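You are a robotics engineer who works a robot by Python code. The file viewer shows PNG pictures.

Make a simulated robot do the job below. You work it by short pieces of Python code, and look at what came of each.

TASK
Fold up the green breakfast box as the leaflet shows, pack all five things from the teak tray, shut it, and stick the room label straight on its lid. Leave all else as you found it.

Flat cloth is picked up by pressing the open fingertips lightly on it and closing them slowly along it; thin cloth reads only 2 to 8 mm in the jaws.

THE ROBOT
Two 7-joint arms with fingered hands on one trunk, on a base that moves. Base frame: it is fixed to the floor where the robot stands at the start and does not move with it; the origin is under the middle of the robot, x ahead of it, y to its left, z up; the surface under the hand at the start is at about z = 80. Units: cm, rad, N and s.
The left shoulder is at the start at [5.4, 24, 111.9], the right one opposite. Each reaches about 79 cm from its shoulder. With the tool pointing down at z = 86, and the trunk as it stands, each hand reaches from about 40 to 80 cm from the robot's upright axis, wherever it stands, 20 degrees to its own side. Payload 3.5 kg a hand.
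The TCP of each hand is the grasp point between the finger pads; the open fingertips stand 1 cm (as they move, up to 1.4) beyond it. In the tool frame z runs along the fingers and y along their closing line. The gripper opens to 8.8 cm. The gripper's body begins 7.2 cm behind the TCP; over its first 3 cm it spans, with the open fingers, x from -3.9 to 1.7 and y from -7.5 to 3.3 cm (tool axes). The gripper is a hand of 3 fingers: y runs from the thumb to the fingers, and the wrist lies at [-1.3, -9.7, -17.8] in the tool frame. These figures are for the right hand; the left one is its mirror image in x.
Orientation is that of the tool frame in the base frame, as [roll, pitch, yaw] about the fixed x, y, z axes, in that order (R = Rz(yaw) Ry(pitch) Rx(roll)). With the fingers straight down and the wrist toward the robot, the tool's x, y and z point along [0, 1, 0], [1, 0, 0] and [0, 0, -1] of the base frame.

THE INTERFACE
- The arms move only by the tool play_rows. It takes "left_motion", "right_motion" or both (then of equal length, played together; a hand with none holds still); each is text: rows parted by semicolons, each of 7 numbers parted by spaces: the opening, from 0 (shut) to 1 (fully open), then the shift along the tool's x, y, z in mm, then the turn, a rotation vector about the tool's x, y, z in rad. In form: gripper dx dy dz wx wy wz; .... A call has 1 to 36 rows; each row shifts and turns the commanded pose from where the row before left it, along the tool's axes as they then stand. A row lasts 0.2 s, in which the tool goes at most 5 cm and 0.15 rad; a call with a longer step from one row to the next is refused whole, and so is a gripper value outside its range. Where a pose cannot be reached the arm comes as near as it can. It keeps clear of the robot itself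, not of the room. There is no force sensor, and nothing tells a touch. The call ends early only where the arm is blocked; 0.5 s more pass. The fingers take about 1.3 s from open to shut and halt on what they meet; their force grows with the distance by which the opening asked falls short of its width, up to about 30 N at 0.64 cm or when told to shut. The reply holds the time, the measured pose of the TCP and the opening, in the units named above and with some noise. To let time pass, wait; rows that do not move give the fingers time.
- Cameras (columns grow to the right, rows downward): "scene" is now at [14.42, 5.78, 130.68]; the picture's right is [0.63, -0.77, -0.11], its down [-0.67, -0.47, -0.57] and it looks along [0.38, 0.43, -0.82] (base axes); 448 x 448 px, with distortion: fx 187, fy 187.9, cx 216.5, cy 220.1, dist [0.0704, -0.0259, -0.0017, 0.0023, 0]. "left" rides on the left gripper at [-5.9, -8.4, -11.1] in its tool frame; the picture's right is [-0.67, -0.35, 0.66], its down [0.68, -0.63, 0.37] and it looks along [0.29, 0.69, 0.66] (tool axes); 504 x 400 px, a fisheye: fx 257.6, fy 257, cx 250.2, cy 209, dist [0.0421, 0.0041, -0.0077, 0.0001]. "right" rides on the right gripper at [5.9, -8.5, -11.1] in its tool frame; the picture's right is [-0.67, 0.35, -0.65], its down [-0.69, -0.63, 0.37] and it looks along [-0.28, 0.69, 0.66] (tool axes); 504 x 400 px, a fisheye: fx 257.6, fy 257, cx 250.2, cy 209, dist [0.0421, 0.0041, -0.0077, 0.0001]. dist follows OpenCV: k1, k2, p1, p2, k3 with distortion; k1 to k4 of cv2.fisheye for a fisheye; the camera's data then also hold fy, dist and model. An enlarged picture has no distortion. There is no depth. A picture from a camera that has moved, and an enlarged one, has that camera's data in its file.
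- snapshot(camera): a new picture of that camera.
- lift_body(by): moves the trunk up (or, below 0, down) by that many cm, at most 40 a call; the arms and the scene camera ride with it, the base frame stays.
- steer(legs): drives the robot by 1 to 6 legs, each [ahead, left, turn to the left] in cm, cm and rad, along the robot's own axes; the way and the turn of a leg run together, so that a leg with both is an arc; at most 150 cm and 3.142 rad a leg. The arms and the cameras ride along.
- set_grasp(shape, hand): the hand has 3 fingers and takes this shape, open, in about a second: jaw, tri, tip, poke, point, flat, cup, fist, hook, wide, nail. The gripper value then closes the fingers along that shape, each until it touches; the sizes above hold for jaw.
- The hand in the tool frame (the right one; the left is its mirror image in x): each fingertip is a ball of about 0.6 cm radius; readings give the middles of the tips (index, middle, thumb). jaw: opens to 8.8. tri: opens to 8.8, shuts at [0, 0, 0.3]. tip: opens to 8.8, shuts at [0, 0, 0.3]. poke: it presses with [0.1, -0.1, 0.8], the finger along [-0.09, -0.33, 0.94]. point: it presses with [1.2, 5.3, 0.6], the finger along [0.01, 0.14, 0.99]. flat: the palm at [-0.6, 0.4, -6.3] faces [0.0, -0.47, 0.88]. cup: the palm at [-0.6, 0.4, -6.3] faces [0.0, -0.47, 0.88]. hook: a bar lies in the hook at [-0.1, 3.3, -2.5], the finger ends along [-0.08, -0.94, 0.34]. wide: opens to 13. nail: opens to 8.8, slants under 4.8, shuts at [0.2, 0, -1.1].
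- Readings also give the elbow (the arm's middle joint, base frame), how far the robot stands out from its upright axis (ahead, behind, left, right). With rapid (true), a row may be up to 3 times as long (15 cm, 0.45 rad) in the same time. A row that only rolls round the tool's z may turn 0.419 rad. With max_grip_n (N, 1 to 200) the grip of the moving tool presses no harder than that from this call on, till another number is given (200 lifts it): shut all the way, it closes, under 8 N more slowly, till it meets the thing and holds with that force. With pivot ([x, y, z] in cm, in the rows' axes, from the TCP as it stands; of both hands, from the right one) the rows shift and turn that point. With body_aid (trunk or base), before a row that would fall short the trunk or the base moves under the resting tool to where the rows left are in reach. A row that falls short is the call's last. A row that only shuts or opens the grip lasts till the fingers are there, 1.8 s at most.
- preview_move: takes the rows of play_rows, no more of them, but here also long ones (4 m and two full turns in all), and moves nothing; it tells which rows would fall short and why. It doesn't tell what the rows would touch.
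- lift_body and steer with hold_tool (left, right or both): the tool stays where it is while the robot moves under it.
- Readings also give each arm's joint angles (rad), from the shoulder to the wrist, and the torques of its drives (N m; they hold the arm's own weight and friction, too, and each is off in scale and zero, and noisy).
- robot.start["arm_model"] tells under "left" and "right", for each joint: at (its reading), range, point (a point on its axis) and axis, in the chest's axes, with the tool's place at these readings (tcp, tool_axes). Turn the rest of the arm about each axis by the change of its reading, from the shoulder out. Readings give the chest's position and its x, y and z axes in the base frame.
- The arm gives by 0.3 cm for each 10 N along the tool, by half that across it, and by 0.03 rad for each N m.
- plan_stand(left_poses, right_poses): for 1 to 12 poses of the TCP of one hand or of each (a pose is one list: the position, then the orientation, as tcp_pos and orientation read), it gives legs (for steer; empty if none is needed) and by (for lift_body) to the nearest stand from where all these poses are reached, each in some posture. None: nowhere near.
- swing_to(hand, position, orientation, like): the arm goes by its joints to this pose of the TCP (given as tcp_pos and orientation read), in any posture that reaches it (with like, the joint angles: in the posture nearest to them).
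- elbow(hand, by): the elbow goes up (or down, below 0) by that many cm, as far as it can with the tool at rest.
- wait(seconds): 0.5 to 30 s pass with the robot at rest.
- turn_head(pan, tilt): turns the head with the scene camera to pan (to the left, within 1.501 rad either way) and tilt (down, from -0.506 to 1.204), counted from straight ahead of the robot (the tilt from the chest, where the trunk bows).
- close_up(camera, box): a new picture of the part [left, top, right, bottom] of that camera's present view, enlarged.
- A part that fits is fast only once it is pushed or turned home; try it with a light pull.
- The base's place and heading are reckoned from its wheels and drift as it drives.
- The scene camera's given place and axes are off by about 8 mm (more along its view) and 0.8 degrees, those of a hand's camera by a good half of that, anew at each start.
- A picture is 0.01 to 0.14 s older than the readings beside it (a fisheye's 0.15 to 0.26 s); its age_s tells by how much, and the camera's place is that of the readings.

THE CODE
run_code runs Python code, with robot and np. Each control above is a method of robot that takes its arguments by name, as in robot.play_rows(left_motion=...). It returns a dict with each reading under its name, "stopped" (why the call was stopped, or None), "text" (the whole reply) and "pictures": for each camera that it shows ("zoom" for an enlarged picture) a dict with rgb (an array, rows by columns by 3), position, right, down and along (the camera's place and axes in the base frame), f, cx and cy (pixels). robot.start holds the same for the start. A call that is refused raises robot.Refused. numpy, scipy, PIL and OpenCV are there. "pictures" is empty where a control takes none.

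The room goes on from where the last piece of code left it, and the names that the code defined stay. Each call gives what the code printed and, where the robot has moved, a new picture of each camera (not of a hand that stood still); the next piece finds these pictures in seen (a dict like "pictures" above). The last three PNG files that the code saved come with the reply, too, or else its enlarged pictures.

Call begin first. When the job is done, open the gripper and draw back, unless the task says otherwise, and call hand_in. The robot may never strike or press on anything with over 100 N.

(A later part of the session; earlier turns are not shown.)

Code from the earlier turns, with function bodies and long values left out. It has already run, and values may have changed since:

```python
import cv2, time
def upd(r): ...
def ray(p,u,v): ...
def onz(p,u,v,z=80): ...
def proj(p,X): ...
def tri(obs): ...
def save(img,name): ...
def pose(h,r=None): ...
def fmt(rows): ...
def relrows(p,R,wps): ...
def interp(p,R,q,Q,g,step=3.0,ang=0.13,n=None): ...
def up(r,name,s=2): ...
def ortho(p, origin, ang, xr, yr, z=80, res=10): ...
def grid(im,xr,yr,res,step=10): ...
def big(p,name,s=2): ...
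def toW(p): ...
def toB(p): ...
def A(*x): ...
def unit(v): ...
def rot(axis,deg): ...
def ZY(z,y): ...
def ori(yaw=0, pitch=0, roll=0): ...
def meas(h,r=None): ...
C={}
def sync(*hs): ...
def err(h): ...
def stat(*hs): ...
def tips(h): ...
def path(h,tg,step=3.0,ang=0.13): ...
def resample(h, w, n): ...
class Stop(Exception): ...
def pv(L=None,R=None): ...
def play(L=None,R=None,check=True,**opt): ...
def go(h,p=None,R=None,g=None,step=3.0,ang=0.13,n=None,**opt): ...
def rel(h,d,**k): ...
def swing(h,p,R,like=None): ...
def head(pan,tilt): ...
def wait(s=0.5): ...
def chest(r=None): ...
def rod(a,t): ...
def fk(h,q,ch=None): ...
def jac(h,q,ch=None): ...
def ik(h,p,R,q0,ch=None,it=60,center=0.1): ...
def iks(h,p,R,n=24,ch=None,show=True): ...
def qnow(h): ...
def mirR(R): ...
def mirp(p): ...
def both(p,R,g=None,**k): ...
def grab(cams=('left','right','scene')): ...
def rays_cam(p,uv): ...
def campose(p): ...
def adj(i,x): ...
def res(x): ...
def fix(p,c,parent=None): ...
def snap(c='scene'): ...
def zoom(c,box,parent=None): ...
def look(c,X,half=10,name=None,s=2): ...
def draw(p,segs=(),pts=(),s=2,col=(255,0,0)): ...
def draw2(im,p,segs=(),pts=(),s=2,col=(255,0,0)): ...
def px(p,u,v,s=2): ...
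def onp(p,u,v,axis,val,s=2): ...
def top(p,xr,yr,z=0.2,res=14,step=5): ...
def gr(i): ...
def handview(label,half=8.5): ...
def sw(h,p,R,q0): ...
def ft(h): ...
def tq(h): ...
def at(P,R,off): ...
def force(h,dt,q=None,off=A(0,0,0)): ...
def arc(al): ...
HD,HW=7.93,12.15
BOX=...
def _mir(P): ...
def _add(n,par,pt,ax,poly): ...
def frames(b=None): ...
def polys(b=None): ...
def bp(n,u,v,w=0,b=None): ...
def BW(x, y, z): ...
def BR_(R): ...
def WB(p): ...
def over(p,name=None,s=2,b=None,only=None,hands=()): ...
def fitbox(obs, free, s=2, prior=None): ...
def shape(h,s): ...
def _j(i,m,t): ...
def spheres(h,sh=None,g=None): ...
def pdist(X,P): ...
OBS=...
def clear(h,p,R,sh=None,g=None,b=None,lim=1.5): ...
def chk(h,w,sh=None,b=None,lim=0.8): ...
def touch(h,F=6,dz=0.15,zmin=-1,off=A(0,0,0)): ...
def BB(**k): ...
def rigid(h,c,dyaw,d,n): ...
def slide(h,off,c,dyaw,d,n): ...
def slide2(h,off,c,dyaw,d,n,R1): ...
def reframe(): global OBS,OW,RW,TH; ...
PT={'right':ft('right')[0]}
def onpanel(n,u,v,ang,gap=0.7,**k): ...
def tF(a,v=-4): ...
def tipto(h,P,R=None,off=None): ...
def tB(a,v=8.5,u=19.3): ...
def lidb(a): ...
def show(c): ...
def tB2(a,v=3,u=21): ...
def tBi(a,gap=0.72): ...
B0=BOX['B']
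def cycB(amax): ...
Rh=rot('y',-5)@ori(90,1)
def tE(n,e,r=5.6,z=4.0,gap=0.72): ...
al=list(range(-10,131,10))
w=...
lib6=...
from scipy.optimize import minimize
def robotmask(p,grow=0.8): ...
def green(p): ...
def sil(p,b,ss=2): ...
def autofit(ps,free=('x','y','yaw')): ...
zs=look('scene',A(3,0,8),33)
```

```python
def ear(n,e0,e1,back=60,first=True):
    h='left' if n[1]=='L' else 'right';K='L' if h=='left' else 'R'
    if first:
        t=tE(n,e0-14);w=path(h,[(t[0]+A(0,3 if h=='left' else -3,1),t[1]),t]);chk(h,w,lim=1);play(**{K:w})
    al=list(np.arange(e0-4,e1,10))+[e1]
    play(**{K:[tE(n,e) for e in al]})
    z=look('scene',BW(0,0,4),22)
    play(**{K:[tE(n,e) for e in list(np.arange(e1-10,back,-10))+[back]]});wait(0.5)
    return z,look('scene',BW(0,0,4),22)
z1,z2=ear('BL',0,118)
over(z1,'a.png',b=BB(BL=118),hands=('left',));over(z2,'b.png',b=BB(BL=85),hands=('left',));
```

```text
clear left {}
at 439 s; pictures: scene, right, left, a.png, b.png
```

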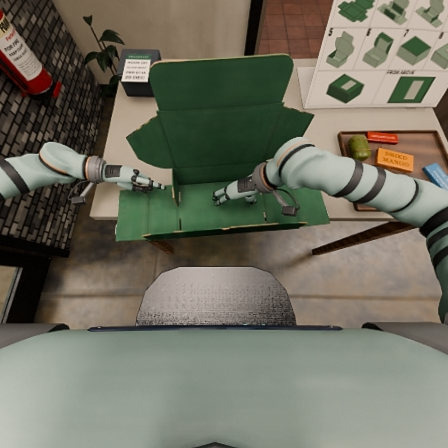

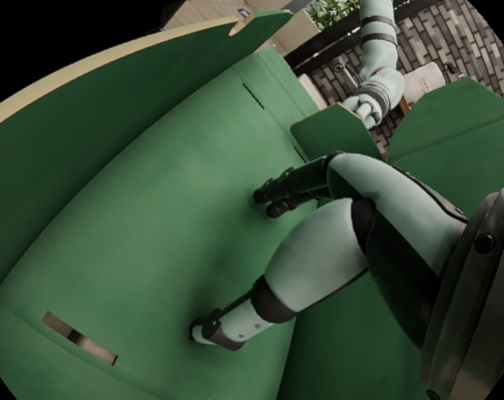

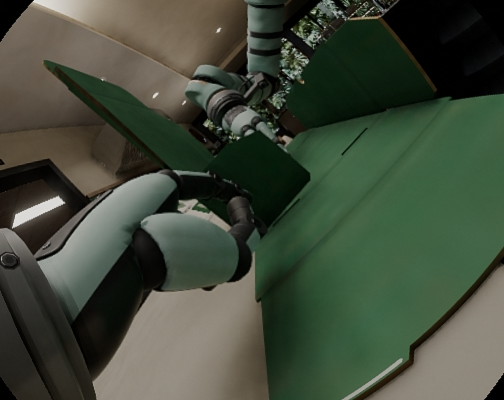

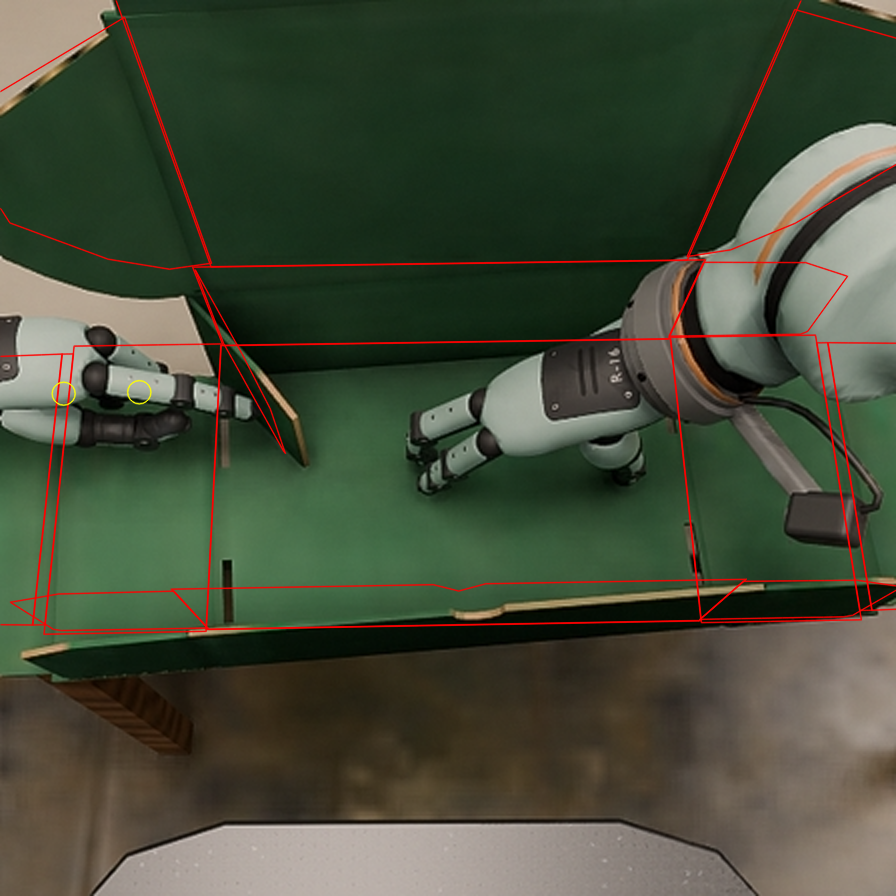

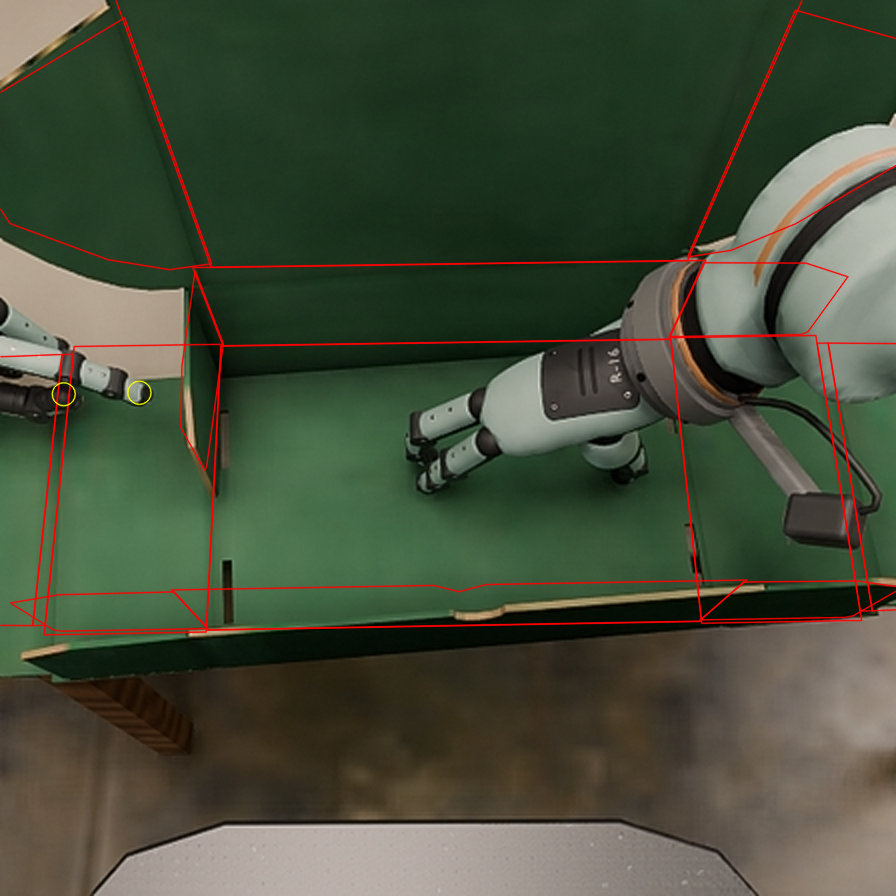

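```python
BOX.update(x=-0.9,y=-1.3,yaw=4.5,BL=83)
zs=look('scene',A(3,0,8),33);autofit([zs],('x','y','yaw','B','F'))
fitbox([(z2,214,496,'BL',4),(z2,187,428,'BL',2),(z2,193,451,'BL',3)],['BL'])
def hold(h,u,v,F=20,roll=5,yaw=90,up=2.5):
    s=1 if h=='left' else -1;K='L' if h=='left' else 'R'
    if up: rel(h,(0,0,0.9),n=3,check=False);rel(h,(0,0,up-0.9),n=2,check=False)
    R=BR_(rot('y',-roll)@ori(-s*yaw,1))
    w=path(h,[(BW(u,v,2.6),R),(BW(u,v,1.3),R)]);chk(h,w,lim=0.2);play(**{K:w});t0=tq(h)
    z=1.0-F/22.;go(h,BW(u,v,z),n=3,check=False);print('hold',force(h,tq(h)-t0),err(h)[0],tips(h)[:,2])
hold('right',0.5,-0.5,20)
zs=look('scene',A(3,0,8),33);autofit([zs]);over(zs,'b.png',hands=('right',));
```

```text
fit {'x': -0.85, 'y': -1.33, 'yaw': 4.82, 'B': 87.98, 'F': 91.64}
{'BL': 89.24} res [0.06 1.92 0.2 ]
clear right {}
hold [  0.76  -4.34 -15.14] [0.05 0.11 0.82] [0.8  0.9  0.68]
fit {'x': -0.85, 'y': -1.33, 'yaw': 4.82}
at 446 s; pictures: scene, right, b.png
```

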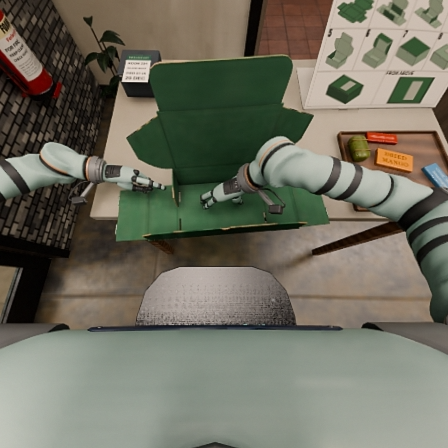

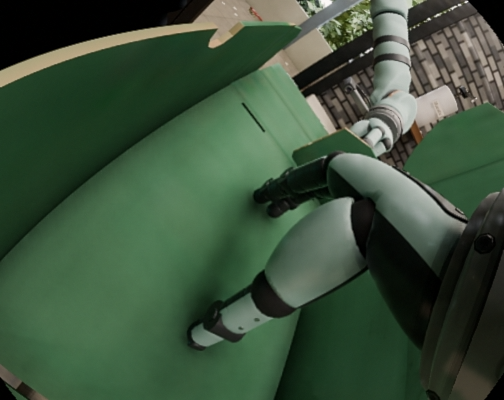

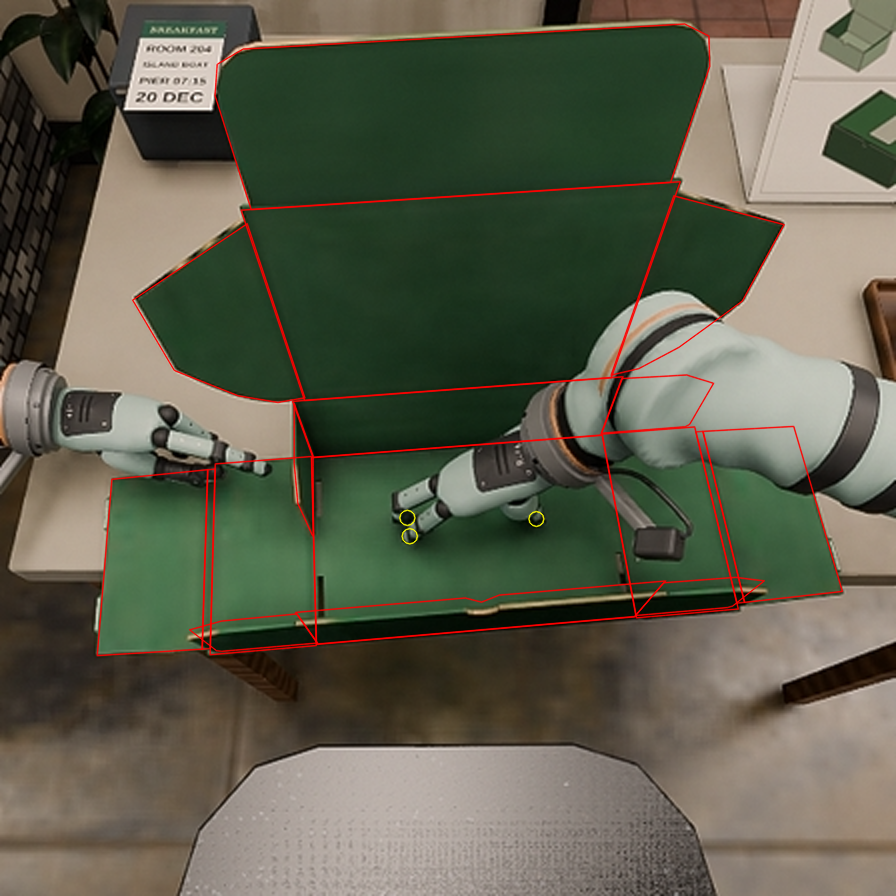

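```python
bl,b_=BOX['BL'],BOX['B']
fitbox([(z1,305,464,'BL',4),(z1,297,420,'BL',3),(z1,188,298,'BL',1)],['BL','B']);BOX.update(BL=bl,B=b_)
fitbox([(zs,188,636,'FL',3),(zs,767,591,'FR',3)],['F'])
w=path('left',[tipto('left',BW(2,22,6),BR_(ori(-85,34))),tipto('left',BW(-10.3,22.5,5),BR_(ori(-68,34)))]);chk('left',w);play(L=w)
z1,z2=ear('FL',0,121)
over(z1,'a.png',b=BB(FL=121));over(z2,'b.png',b=BB(FL=88),hands=('left',));
```

```text
{'BL': 128.31, 'B': 91.59} res [0.09 0.14 0.13]
{'F': 85.84} res [0.16 0.16]
clear left {}
clear left {}
at 456 s; pictures: scene, right, left, a.png, b.png
```

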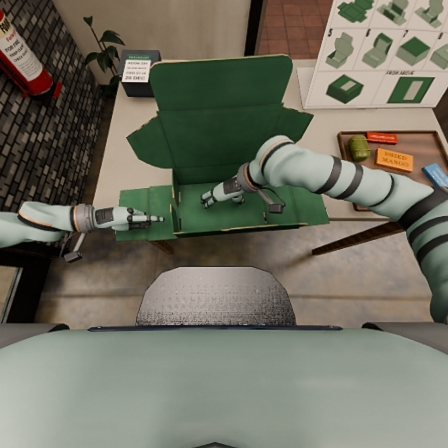

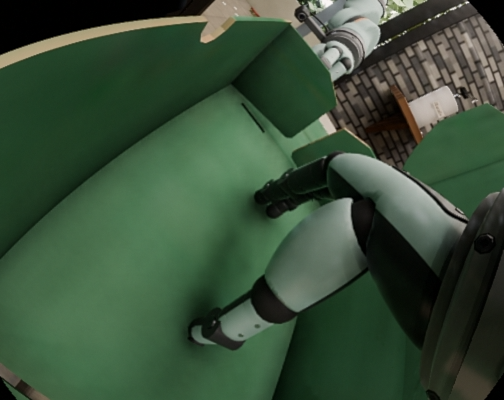

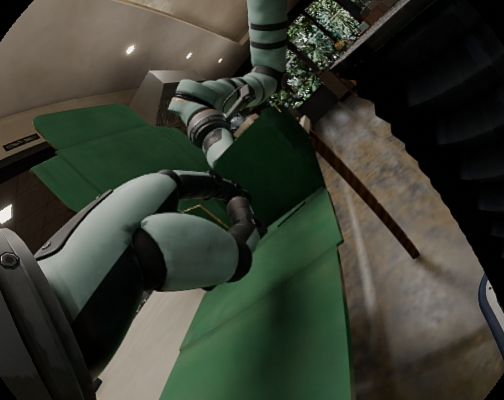

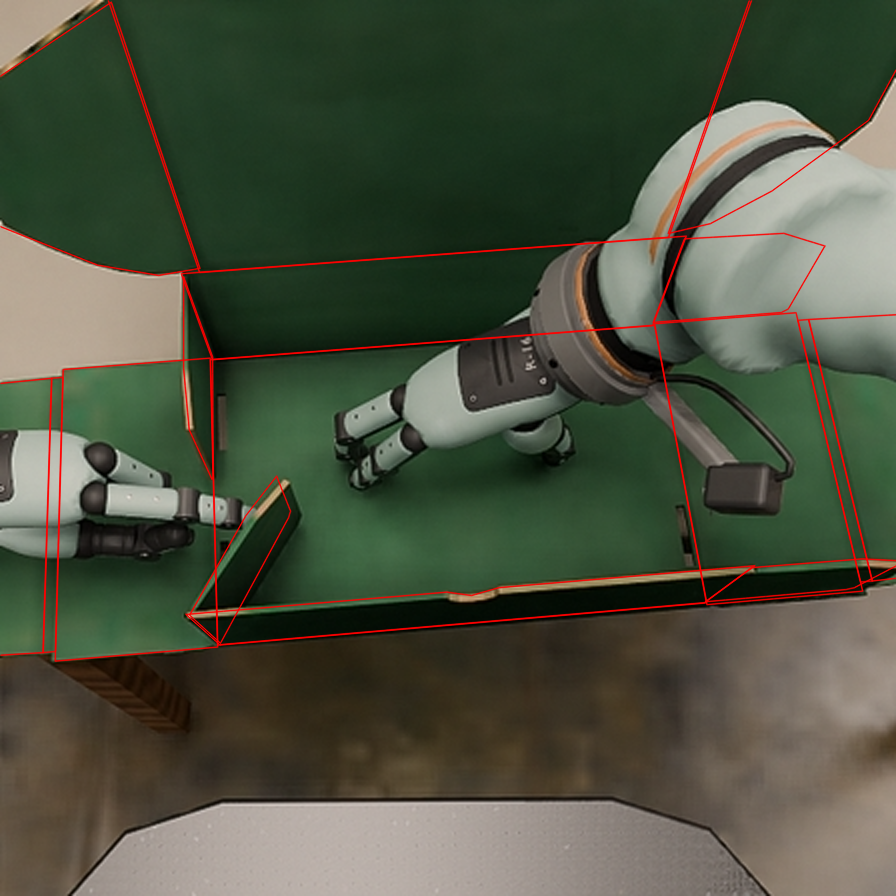

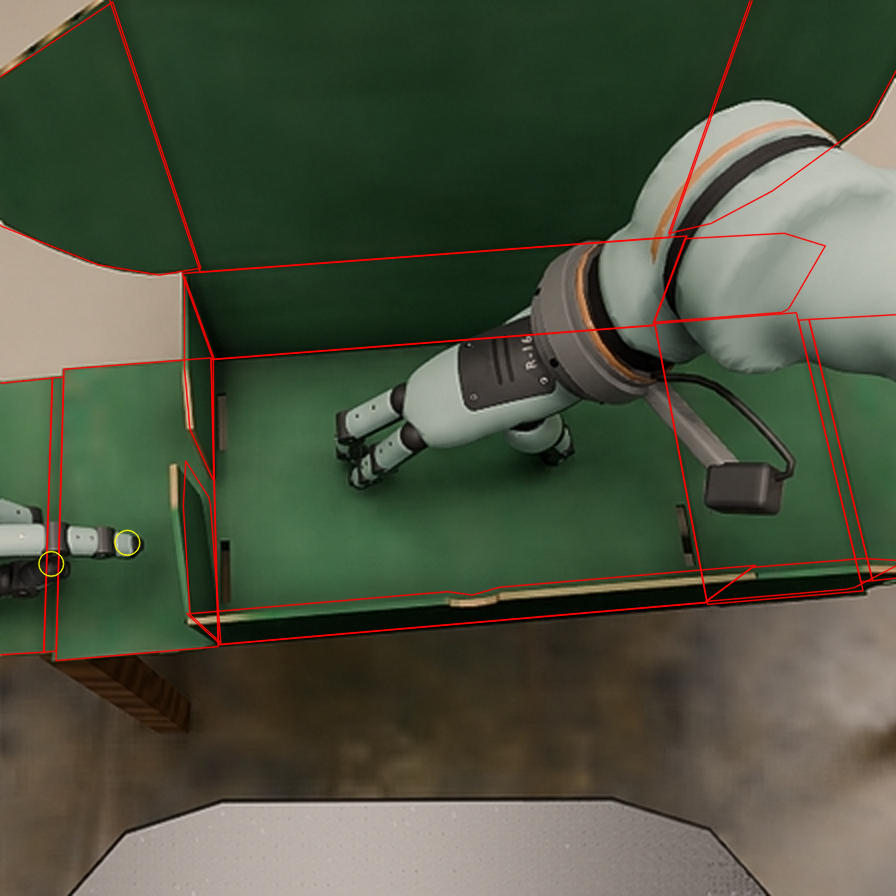

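```python
BOX.update(FL=84,F=84)
z1,z2=ear('FL',84,126.5,first=False)
over(z2,'a.png',b=BB(FL=89))
BOX.update(FL=89)
# swap
w=path('left',[tipto('left',BW(-3,20,12),BR_(ori(-85,20)))]);chk('left',w);play(L=w)
rel('right',(0,0,0.9),n=3,check=False)
w=path('right',[(C['right'][0]+A(0,0,9),None),(BW(-1,-20,13),BR_(ori(88,20)))]);chk('right',w,lim=1);play(R=w)
shape('left','jaw');shape('right','point');wait(0.5);PT['right']=ft('right')[0];print(PT)
w=path('left',[(BW(-1,14,12),BR_(rot('y',-5)@ori(-90,1))),(BW(0,0.5,11),None)]);chk('left',w,lim=1.5);play(L=w)
hold('left',0.5,0.5,20,up=0)
zs=look('scene',A(3,0,8),33);autofit([zs]);over(zs,'b.png',hands=('left',));stat()
```

```text
clear left {}
clear right {}
{'right': array([ 1.07,  5.32, -0.02]), 'left': array([-1.21,  5.32,  0.03])}
clear left {}
clear left {}
hold [ -0.22   0.34 -16.41] [-0.31 -0.18  0.96] [0.99 0.97 0.86]
fit {'x': -0.85, 'y': -1.33, 'yaw': 4.82}
left p [-0.7  -0.97  1.05] z [ 0.09 -0.02 -1.  ] y [ 0.08 -1.    0.03] err [-0.31 -0.18  0.96] [-0.52 -0.03 -0.18] w 8.27 
    q [ 1.    0.71 -1.11  2.13 -2.52  1.2   2.82] elb [-6.32 37.44 16.67]
right p [ -0.2  -21.3   13.02] z [-0.01  0.34 -0.94] y [-0.05  0.94  0.34] err [-0.03  0.04  0.02] [-0.01 -0.34 -0.1 ] w 0.01 
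    q [ 0.4   1.36 -0.24  2.1   2.59 -1.29 -0.76] elb [-22.3  -52.55  25.03]
at 478 s; pictures: scene, right, left, a.png, b.png
```

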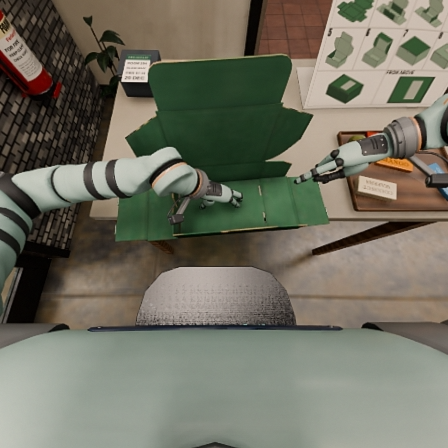

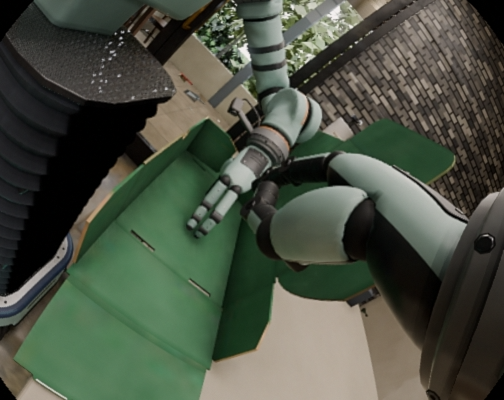

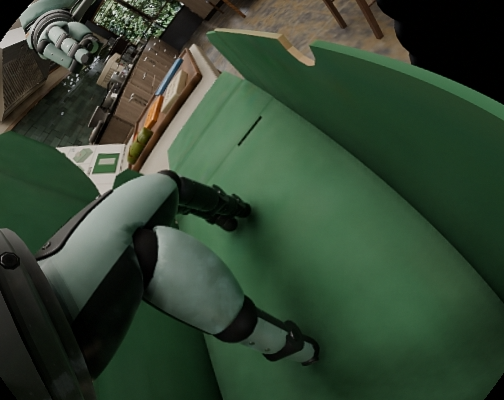

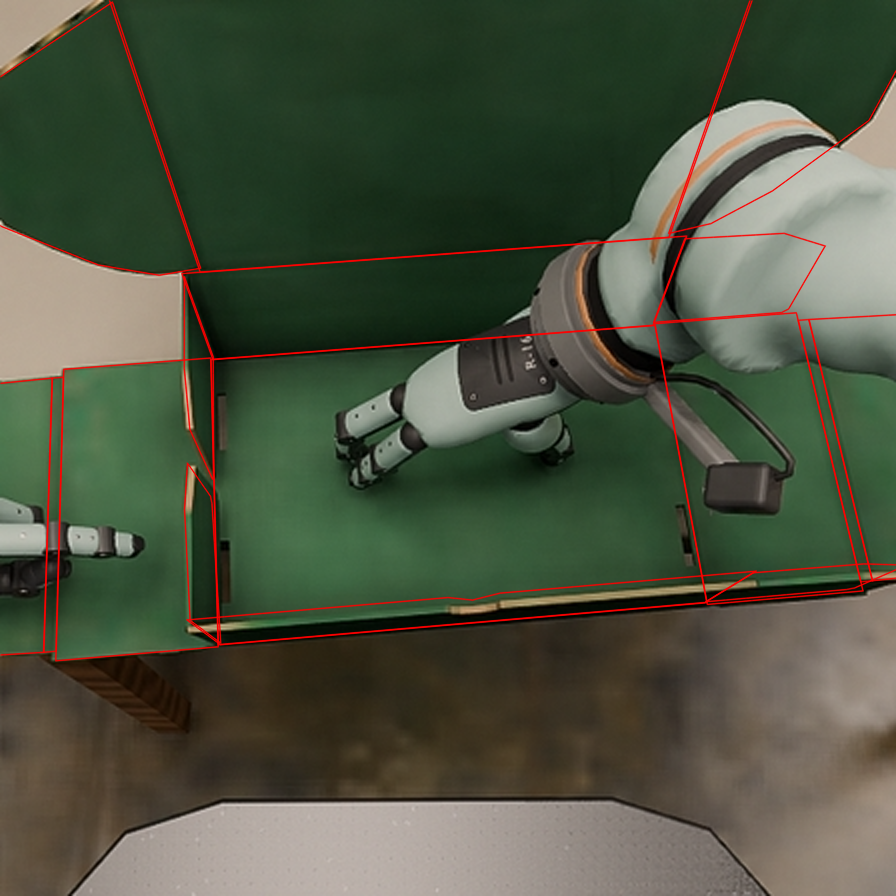

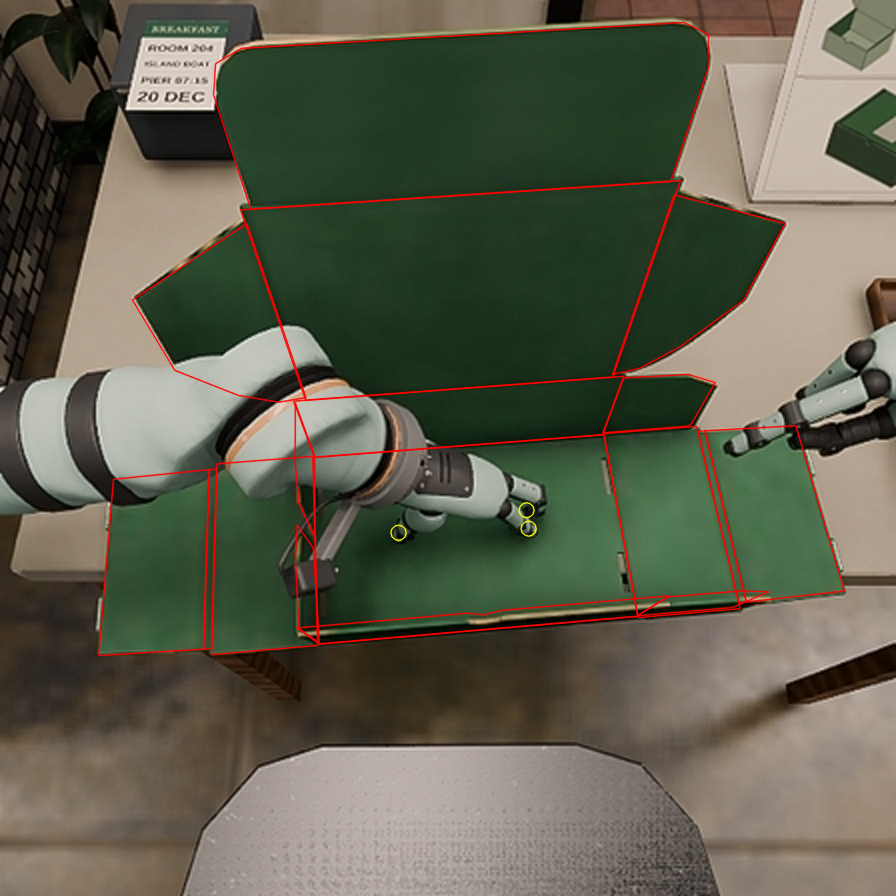

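```python
BOX.update(F=81,FL=90)
OBS['tray']=A((24,-37.3,4.5),(24,-68,4.5),(-2.3,-68,4.5),(-2.3,-37.3,4.5))
OBS['leaf']=A((33.5,-29,0),(33.5,-70,0),(44,-70,28),(44,-29,28))
OBS['disp']=A((38,18,7.5),(38,30.5,7.5),(52,30.5,7.5),(52,18,7.5))
def tE(n,e,r=5.8,z=3.3,gap=0.72):
    h='left' if n[1]=='L' else 'right';s=1 if h=='left' else -1;k=-1 if n[0]=='F' else 1
    yw=np.interp(e,[0,60,130],[95,88,80]) if k>0 else np.interp(e,[0,60,130],[66,82,88])
    R=BR_(ori(-s*yw,25));P=bp(n,k*(HD+z),s*(11.97+r),-gap,BB(**{n:e}))
    return (at(P,R,PT[h]),R,1)
for n in ('BR','FR'):
    w=[tE(n,e) for e in al];chk('right',w,b=lambda k:BB(**{n:max(0,al[k])}),lim=1.5) if False else None
al=list(range(-14,131,10))
for n in ('BR','FR'):
    w=[tE(n,e) for e in al];chk('right',w,b=lambda k:BB(**{n:max(0,al[k])}),lim=1.5)
    for k in (0,6,14): print(ik('right',*w[k][:2],qnow('right'))[:3])
w=path('right',[tipto('right',BW(3,-23,9),BR_(ori(92,25))),tipto('right',BW(11,-23,7),BR_(ori(95,25)))]);chk('right',w,lim=1.5);play(R=w)
z1,z2=ear('BR',0,124)
over(z1,'a.png',b=BB(BR=124));over(z2,'b.png',b=BB(BR=88),hands=('right',));stat('right')
```

```text
clear right {'BR:idx': (0.0, 2), 'tray:cam': (1.1, 0), 'BR:thumb': (1.2, 1)}
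(array([ 0.7 ,  0.67, -0.18,  1.21,  2.49, -2.05, -0.82]), np.float64(7.021986252508359e-14), np.float64(0.37299001224928485))
(array([ 0.44,  0.76, -0.14,  1.6 ,  2.42, -1.81, -0.78]), np.float64(3.156751028993123e-14), np.float64(0.4458254367290104))
(array([ 0.33,  0.76, -0.25,  1.91,  2.1 , -1.39, -0.68]), np.float64(2.4109758110695667e-14), np.float64(0.6062571972128261))
clear right {'FR:idx': (0.0, 14)}
(array([-0.42,  0.8 ,  0.19,  2.27,  2.14, -1.27, -0.87]), np.float64(4.9256063187719555e-14), np.float64(0.24401230664257012))
(array([-0.03,  0.86,  0.03,  2.06,  2.28, -1.47, -0.79]), np.float64(3.8498834810587594e-14), np.float64(0.4529910266055994))
(array([ 0.23,  0.85, -0.26,  2.05,  2.19, -1.41, -0.73]), np.float64(1.917383650757794e-14), np.float64(0.4669636037398788))
clear right {}
clear right {}
right p [  5.2  -21.29   1.41] z [-0.02  0.42 -0.91] y [-0.05  0.9   0.42] err [ 0.07 -0.05  0.11] [ 0.09 -0.28  0.01] w 0.01 
    q [ 0.42  0.95 -0.31  1.7   2.45 -1.51 -0.93] elb [-20.29 -46.59  14.49]
at 489 s; pictures: scene, right, a.png, b.png
```

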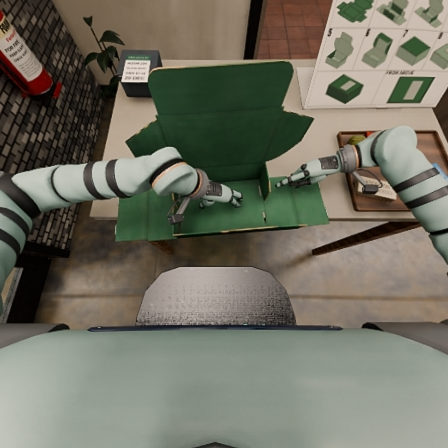

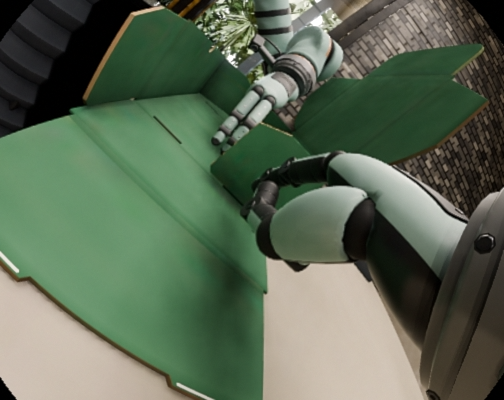

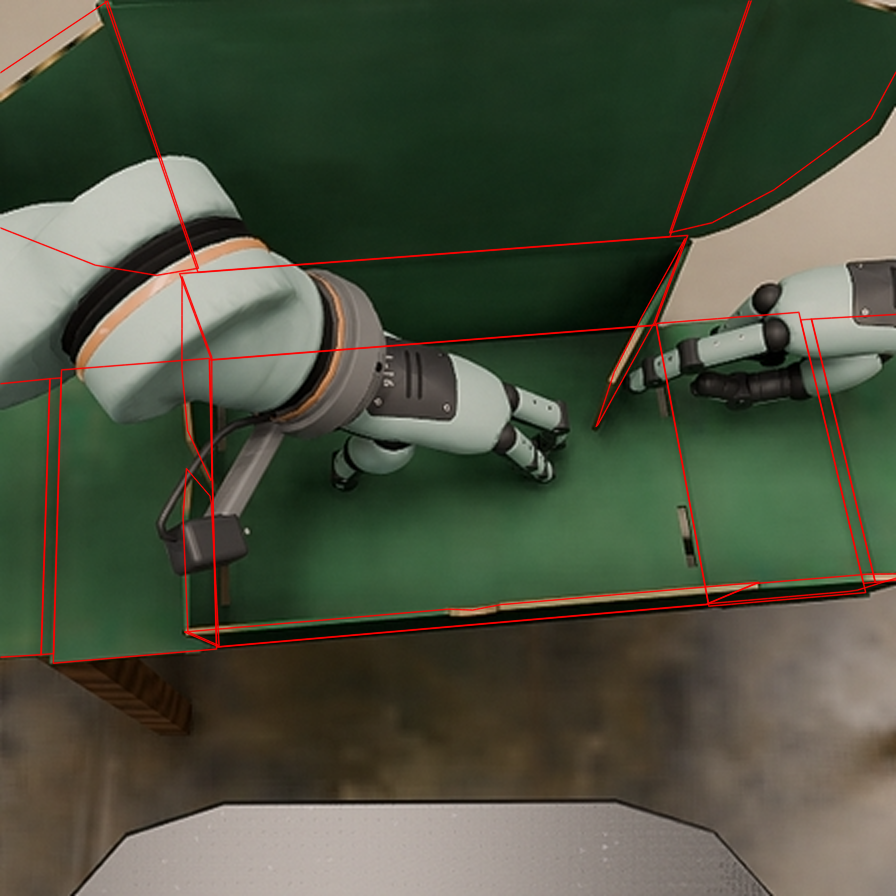

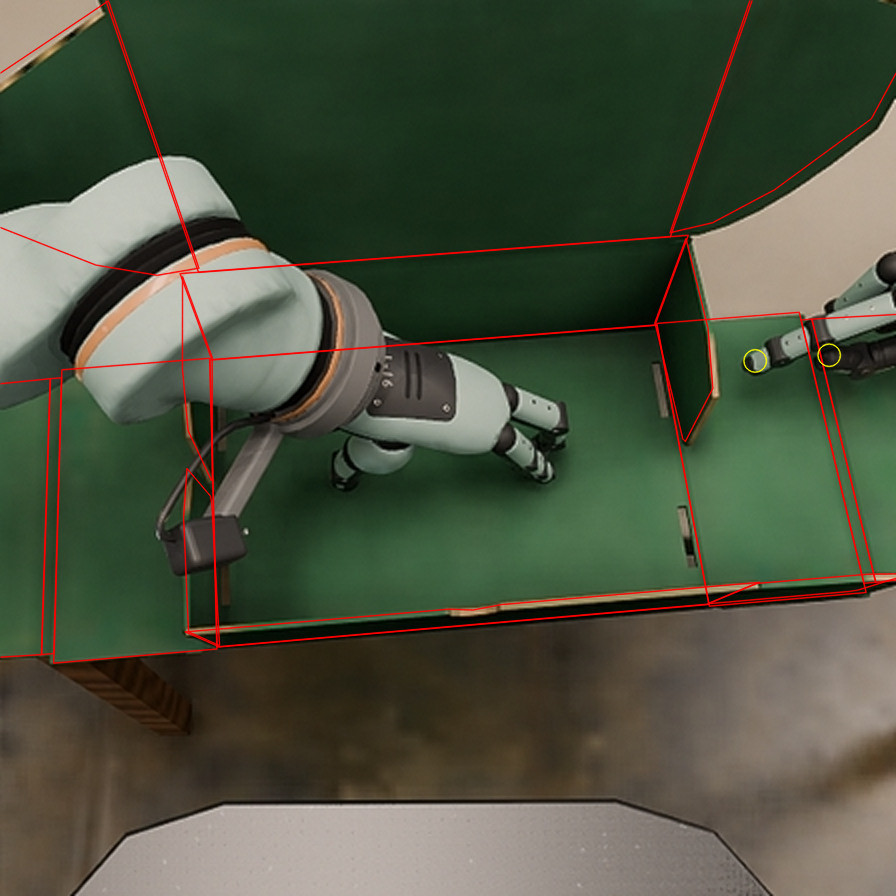

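```python
BOX.update(BR=86.5,B=89.5)
z1,z2=ear('BR',86,128,first=False);BOX.update(BR=90)
w=path('right',[tipto('right',BW(2,-22.5,6),BR_(ori(85,25))),tipto('right',BW(-11,-22.5,5),BR_(ori(66,25)))]);chk('right',w,lim=1.5);play(R=w)
z1,z2=ear('FR',0,127)
over(z1,'a.png',b=BB(FR=127));over(z2,'b.png',b=BB(FR=88),hands=('right',));stat('right')
```

```text
clear right {}
clear right {}
right p [ -2.49 -22.1    1.87] z [ 0.02  0.43 -0.9 ] y [0.05 0.9  0.43] err [ 0.09 -0.14  0.05] [ 0.36 -0.08  0.17] w 8.05 
    q [ 0.08  1.04 -0.16  2.01  2.37 -1.31 -0.94] elb [-28.72 -49.28  15.21]
at 507 s; pictures: scene, right, a.png, b.png
```

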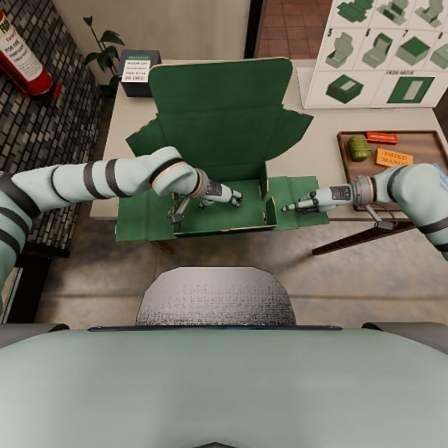

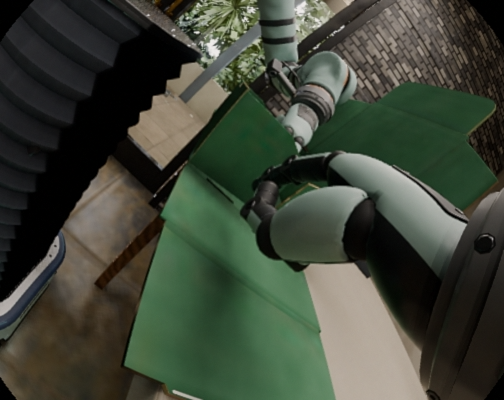

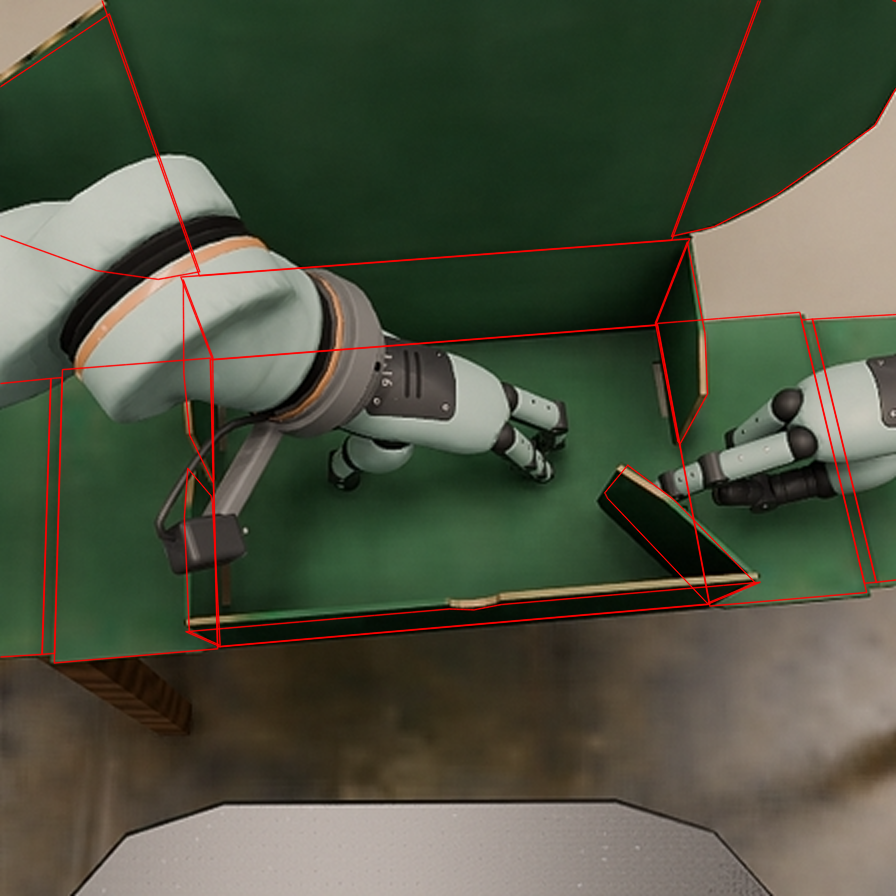

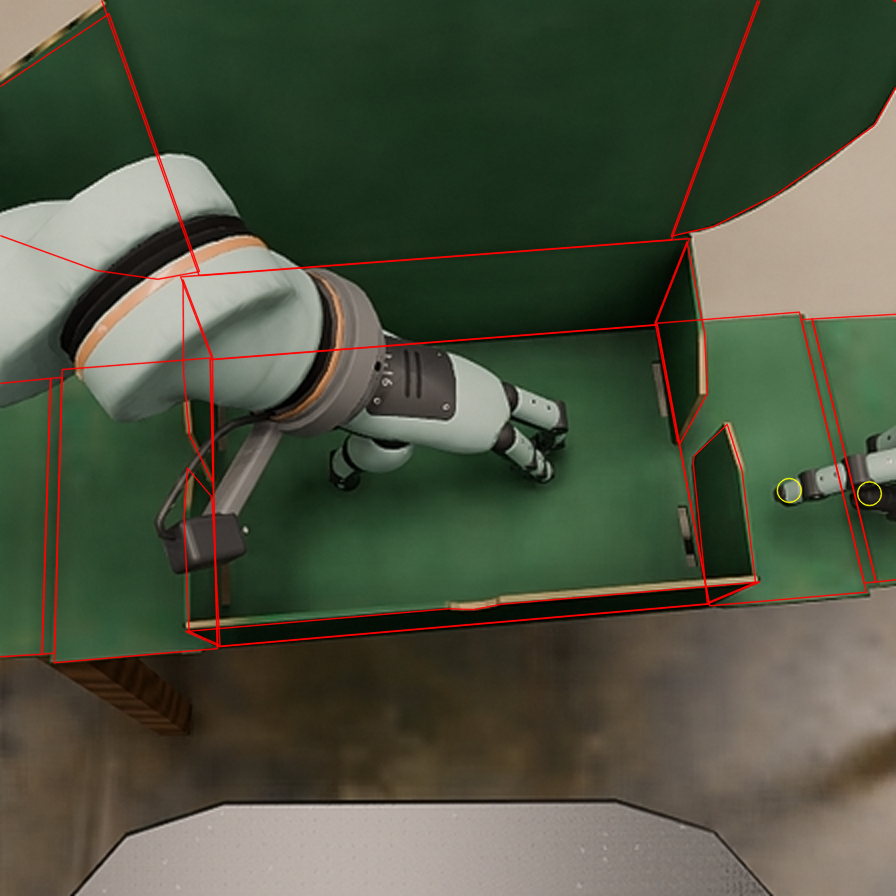

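```python
BOX.update(FR=88,F=82)
w=path('right',[tipto('right',BW(-3,-18,13),BR_(ori(88,15)))]);chk('right',w,lim=1.5);play(R=w)
rel('left',(0,0,0.9),n=3,check=False)
w=path('left',[(C['left'][0]+A(0,0,10),None),(BW(-1,19,14),BR_(ori(-80,20)))]);chk('left',w,lim=1);play(L=w)
shape('right','jaw');shape('left','point');wait(0.5);PT['left']=ft('left')[0]
w=path('right',[(BW(-1,-14,12),BR_(rot('y',-5)@ori(90,1))),(BW(0,-4,11),None)]);chk('right',w,lim=1.5);play(R=w)
hold('right',0.5,-4,20,up=0)
Ri=ori(-55,35)
def tBi(a,gap=0.72): return (at(bp('LID',23,6,gap,BB(B=a)),Ri,PT['left']),Ri,1)
w=path('left',[tBi(90,3)]);chk('left',w,lim=1.5)
al=[90,84,78,72,68,65];w2=[tBi(a) for a in al];chk('left',w2,b=lambda k:BB(B=al[k]),lim=1.5)
play(L=w);play(L=w2+w2[::-1][1:]+[tBi(90,3)]);wait(0.5)
BOX.update(B=79)
zs=look('scene',A(3,0,8),33);autofit([zs],('x','y','yaw','B','WL'));over(zs,'b.png');stat()
def pdist2(P,Q):
    X=np.concatenate([np.linspace(a,b,15) for a,b in zip(P,np.roll(P,1,0))]);return pdist(X,Q).min()
for a in (55,60,65,70,75,80,85,90): 
    Q=polys(BB(L=a,L1=10,L2=10));print(a,round(pdist2(Q['WL'],Q['L2']),2),end='; ')
```

```text
clear right {}
clear left {}
clear right {}
clear right {}
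hold [  0.26  -0.82 -19.  ] [0.01 0.02 0.84] [0.81 0.95 0.71]
clear left {}
clear left {'LID:idx': (-0.1, 0), 'LID:mid': (0.2, 0), 'LID:palm': (1.1, 0), 'WL:mid': (0.3, 0), 'WL:palm': (-0.0, 0)}
fit {'x': -0.86, 'y': -1.3, 'yaw': 4.64, 'B': 77.71, 'WL': 20.55}
left p [ 1.91  9.3  12.17] z [ 0.33 -0.46 -0.82] y [ 0.47 -0.67  0.57] err [-0.14 -0.11  0.06] [ 0.21 -0.07  0.34] w 8.06 
    q [ 0.2   0.63 -0.2   2.48 -2.5   1.1   2.71] elb [-25.78  41.45   6.6 ]
right p [ 0.2  -5.48  0.97] z [ 0.09  0.03 -1.  ] y [-0.09  1.    0.02] err [ 0.21 -0.2   0.88] [ 0.37 -0.24 -0.01] w 8.0 
    q [ 0.77  0.81 -0.82  2.14  1.59 -1.34 -0.12] elb [-11.54 -41.    14.69]
55 1.77; 60 1.23; 65 1.22; 70 1.22; 75 1.33; 80 1.43; 85 1.51; 90 1.71;
at 529 s; pictures: scene, right, left, b.png
```

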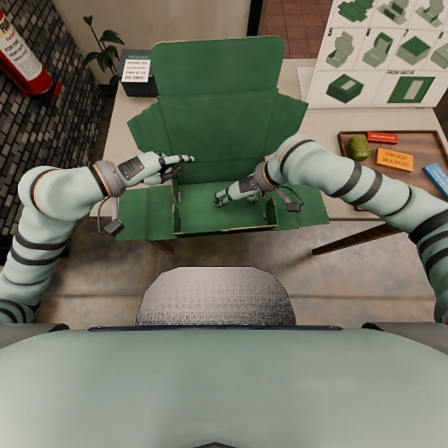

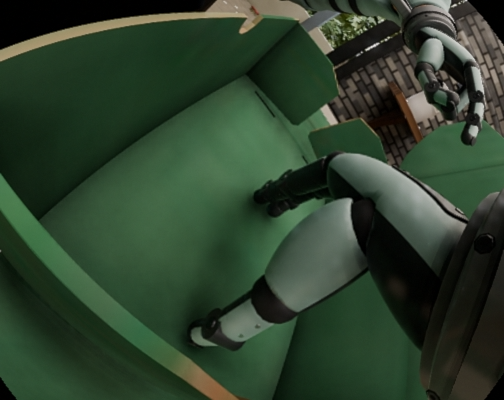

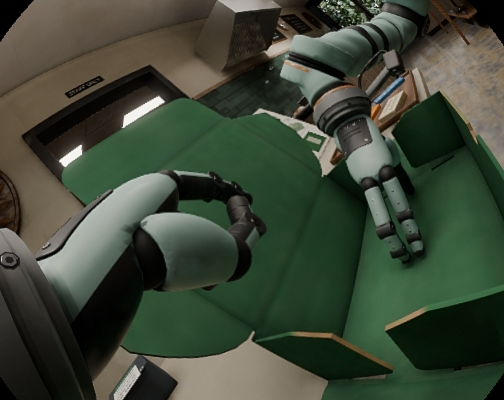

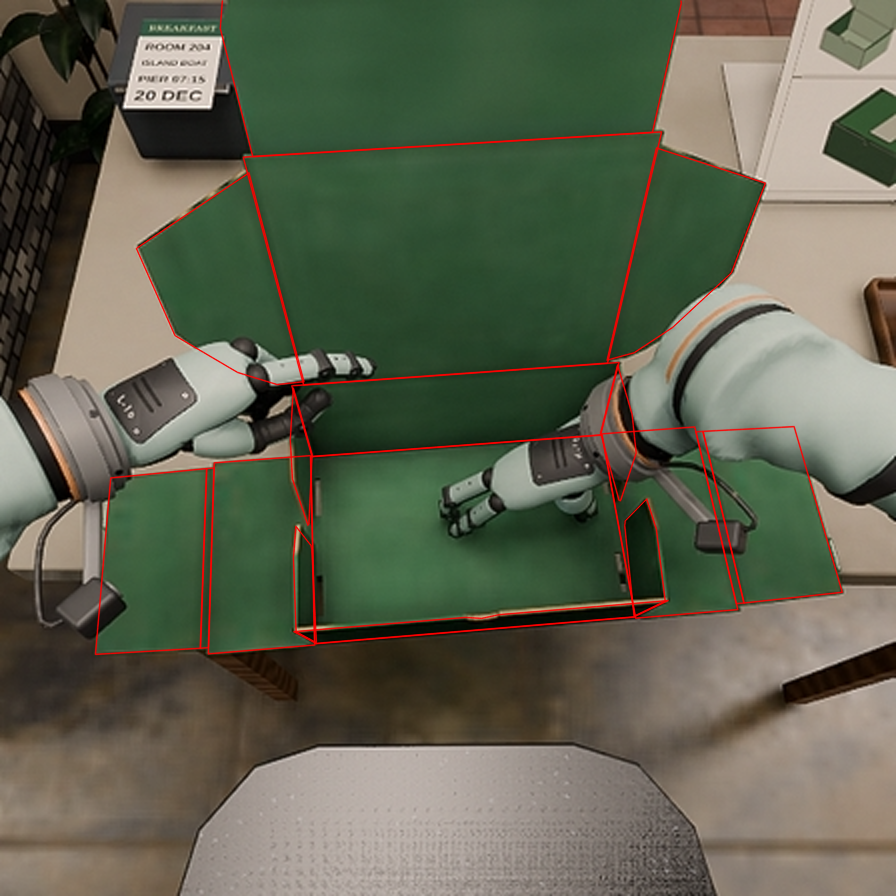

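```python
def sideR(s,pitch,yaw=85): return BR_(ori(-s*yaw,pitch))
def tS(s,beta,u,pitch,yaw=85,r=13.0):
    h='left' if s>0 else 'right';R=sideR(s,pitch,yaw);b=np.radians(beta)
    return (at(BW(u,s*(HW+r*np.cos(b)),0.1+r*np.sin(b)),R,PT[h]),R,1)
w=path('left',[tipto('left',BW(-2,24,16),sideR(1,30,70))]);chk('left',w,lim=1.5);play(L=w)
p,R=tipto('left',BW(-5.5,31,6),sideR(1,48,78))
sw('left',p,R,[0.4,1.3,-0.9,1.6,-0.6,1.2,0.6])
w=path('left',[tipto('left',BW(-5.5,31,-2.4)),tS(1,-10.5,-5.5,48,78)],step=1.5);chk('left',w,lim=1.5);play(L=w)
be=[-4,3,10,18,26,34,42,50,58,66]
w=[tS(1,b,np.interp(b,[20,66],[-5.5,-2]),np.interp(b,[20,66],[48,44]),np.interp(b,[20,66],[78,85])) for b in be]
play(L=w)
zs=look('scene',BW(0,10,6),20);over(zs,'b.png',b=BB(L=58,L1=12,L2=12),hands=('left',))
z=look('left',BW(0,16,8),12);over(z,'a.png',b=BB(L=58,L1=12,L2=12),hands=('left',));stat('left')
```

```text
clear left {}
sw left [-0.05  1.62 -0.74  1.79 -0.16  1.38  0.16] e 0.00 m 0.73 elb [-29.29  54.37  30.37]
clear left {'L2:idx': (0.4, 10)}
left p [-3.54 19.93  8.44] z [ 0.12 -0.69 -0.72] y [ 0.12 -0.71  0.7 ] err [ 0.14 -0.04  0.18] [-0.21 -0.03 -0.02] w 0.0 
    q [ 0.29  1.58 -0.73  2.16 -0.17  0.81  0.72] elb [-24.88  54.28  29.64]
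at 542 s; pictures: scene, left, b.png, a.png
```

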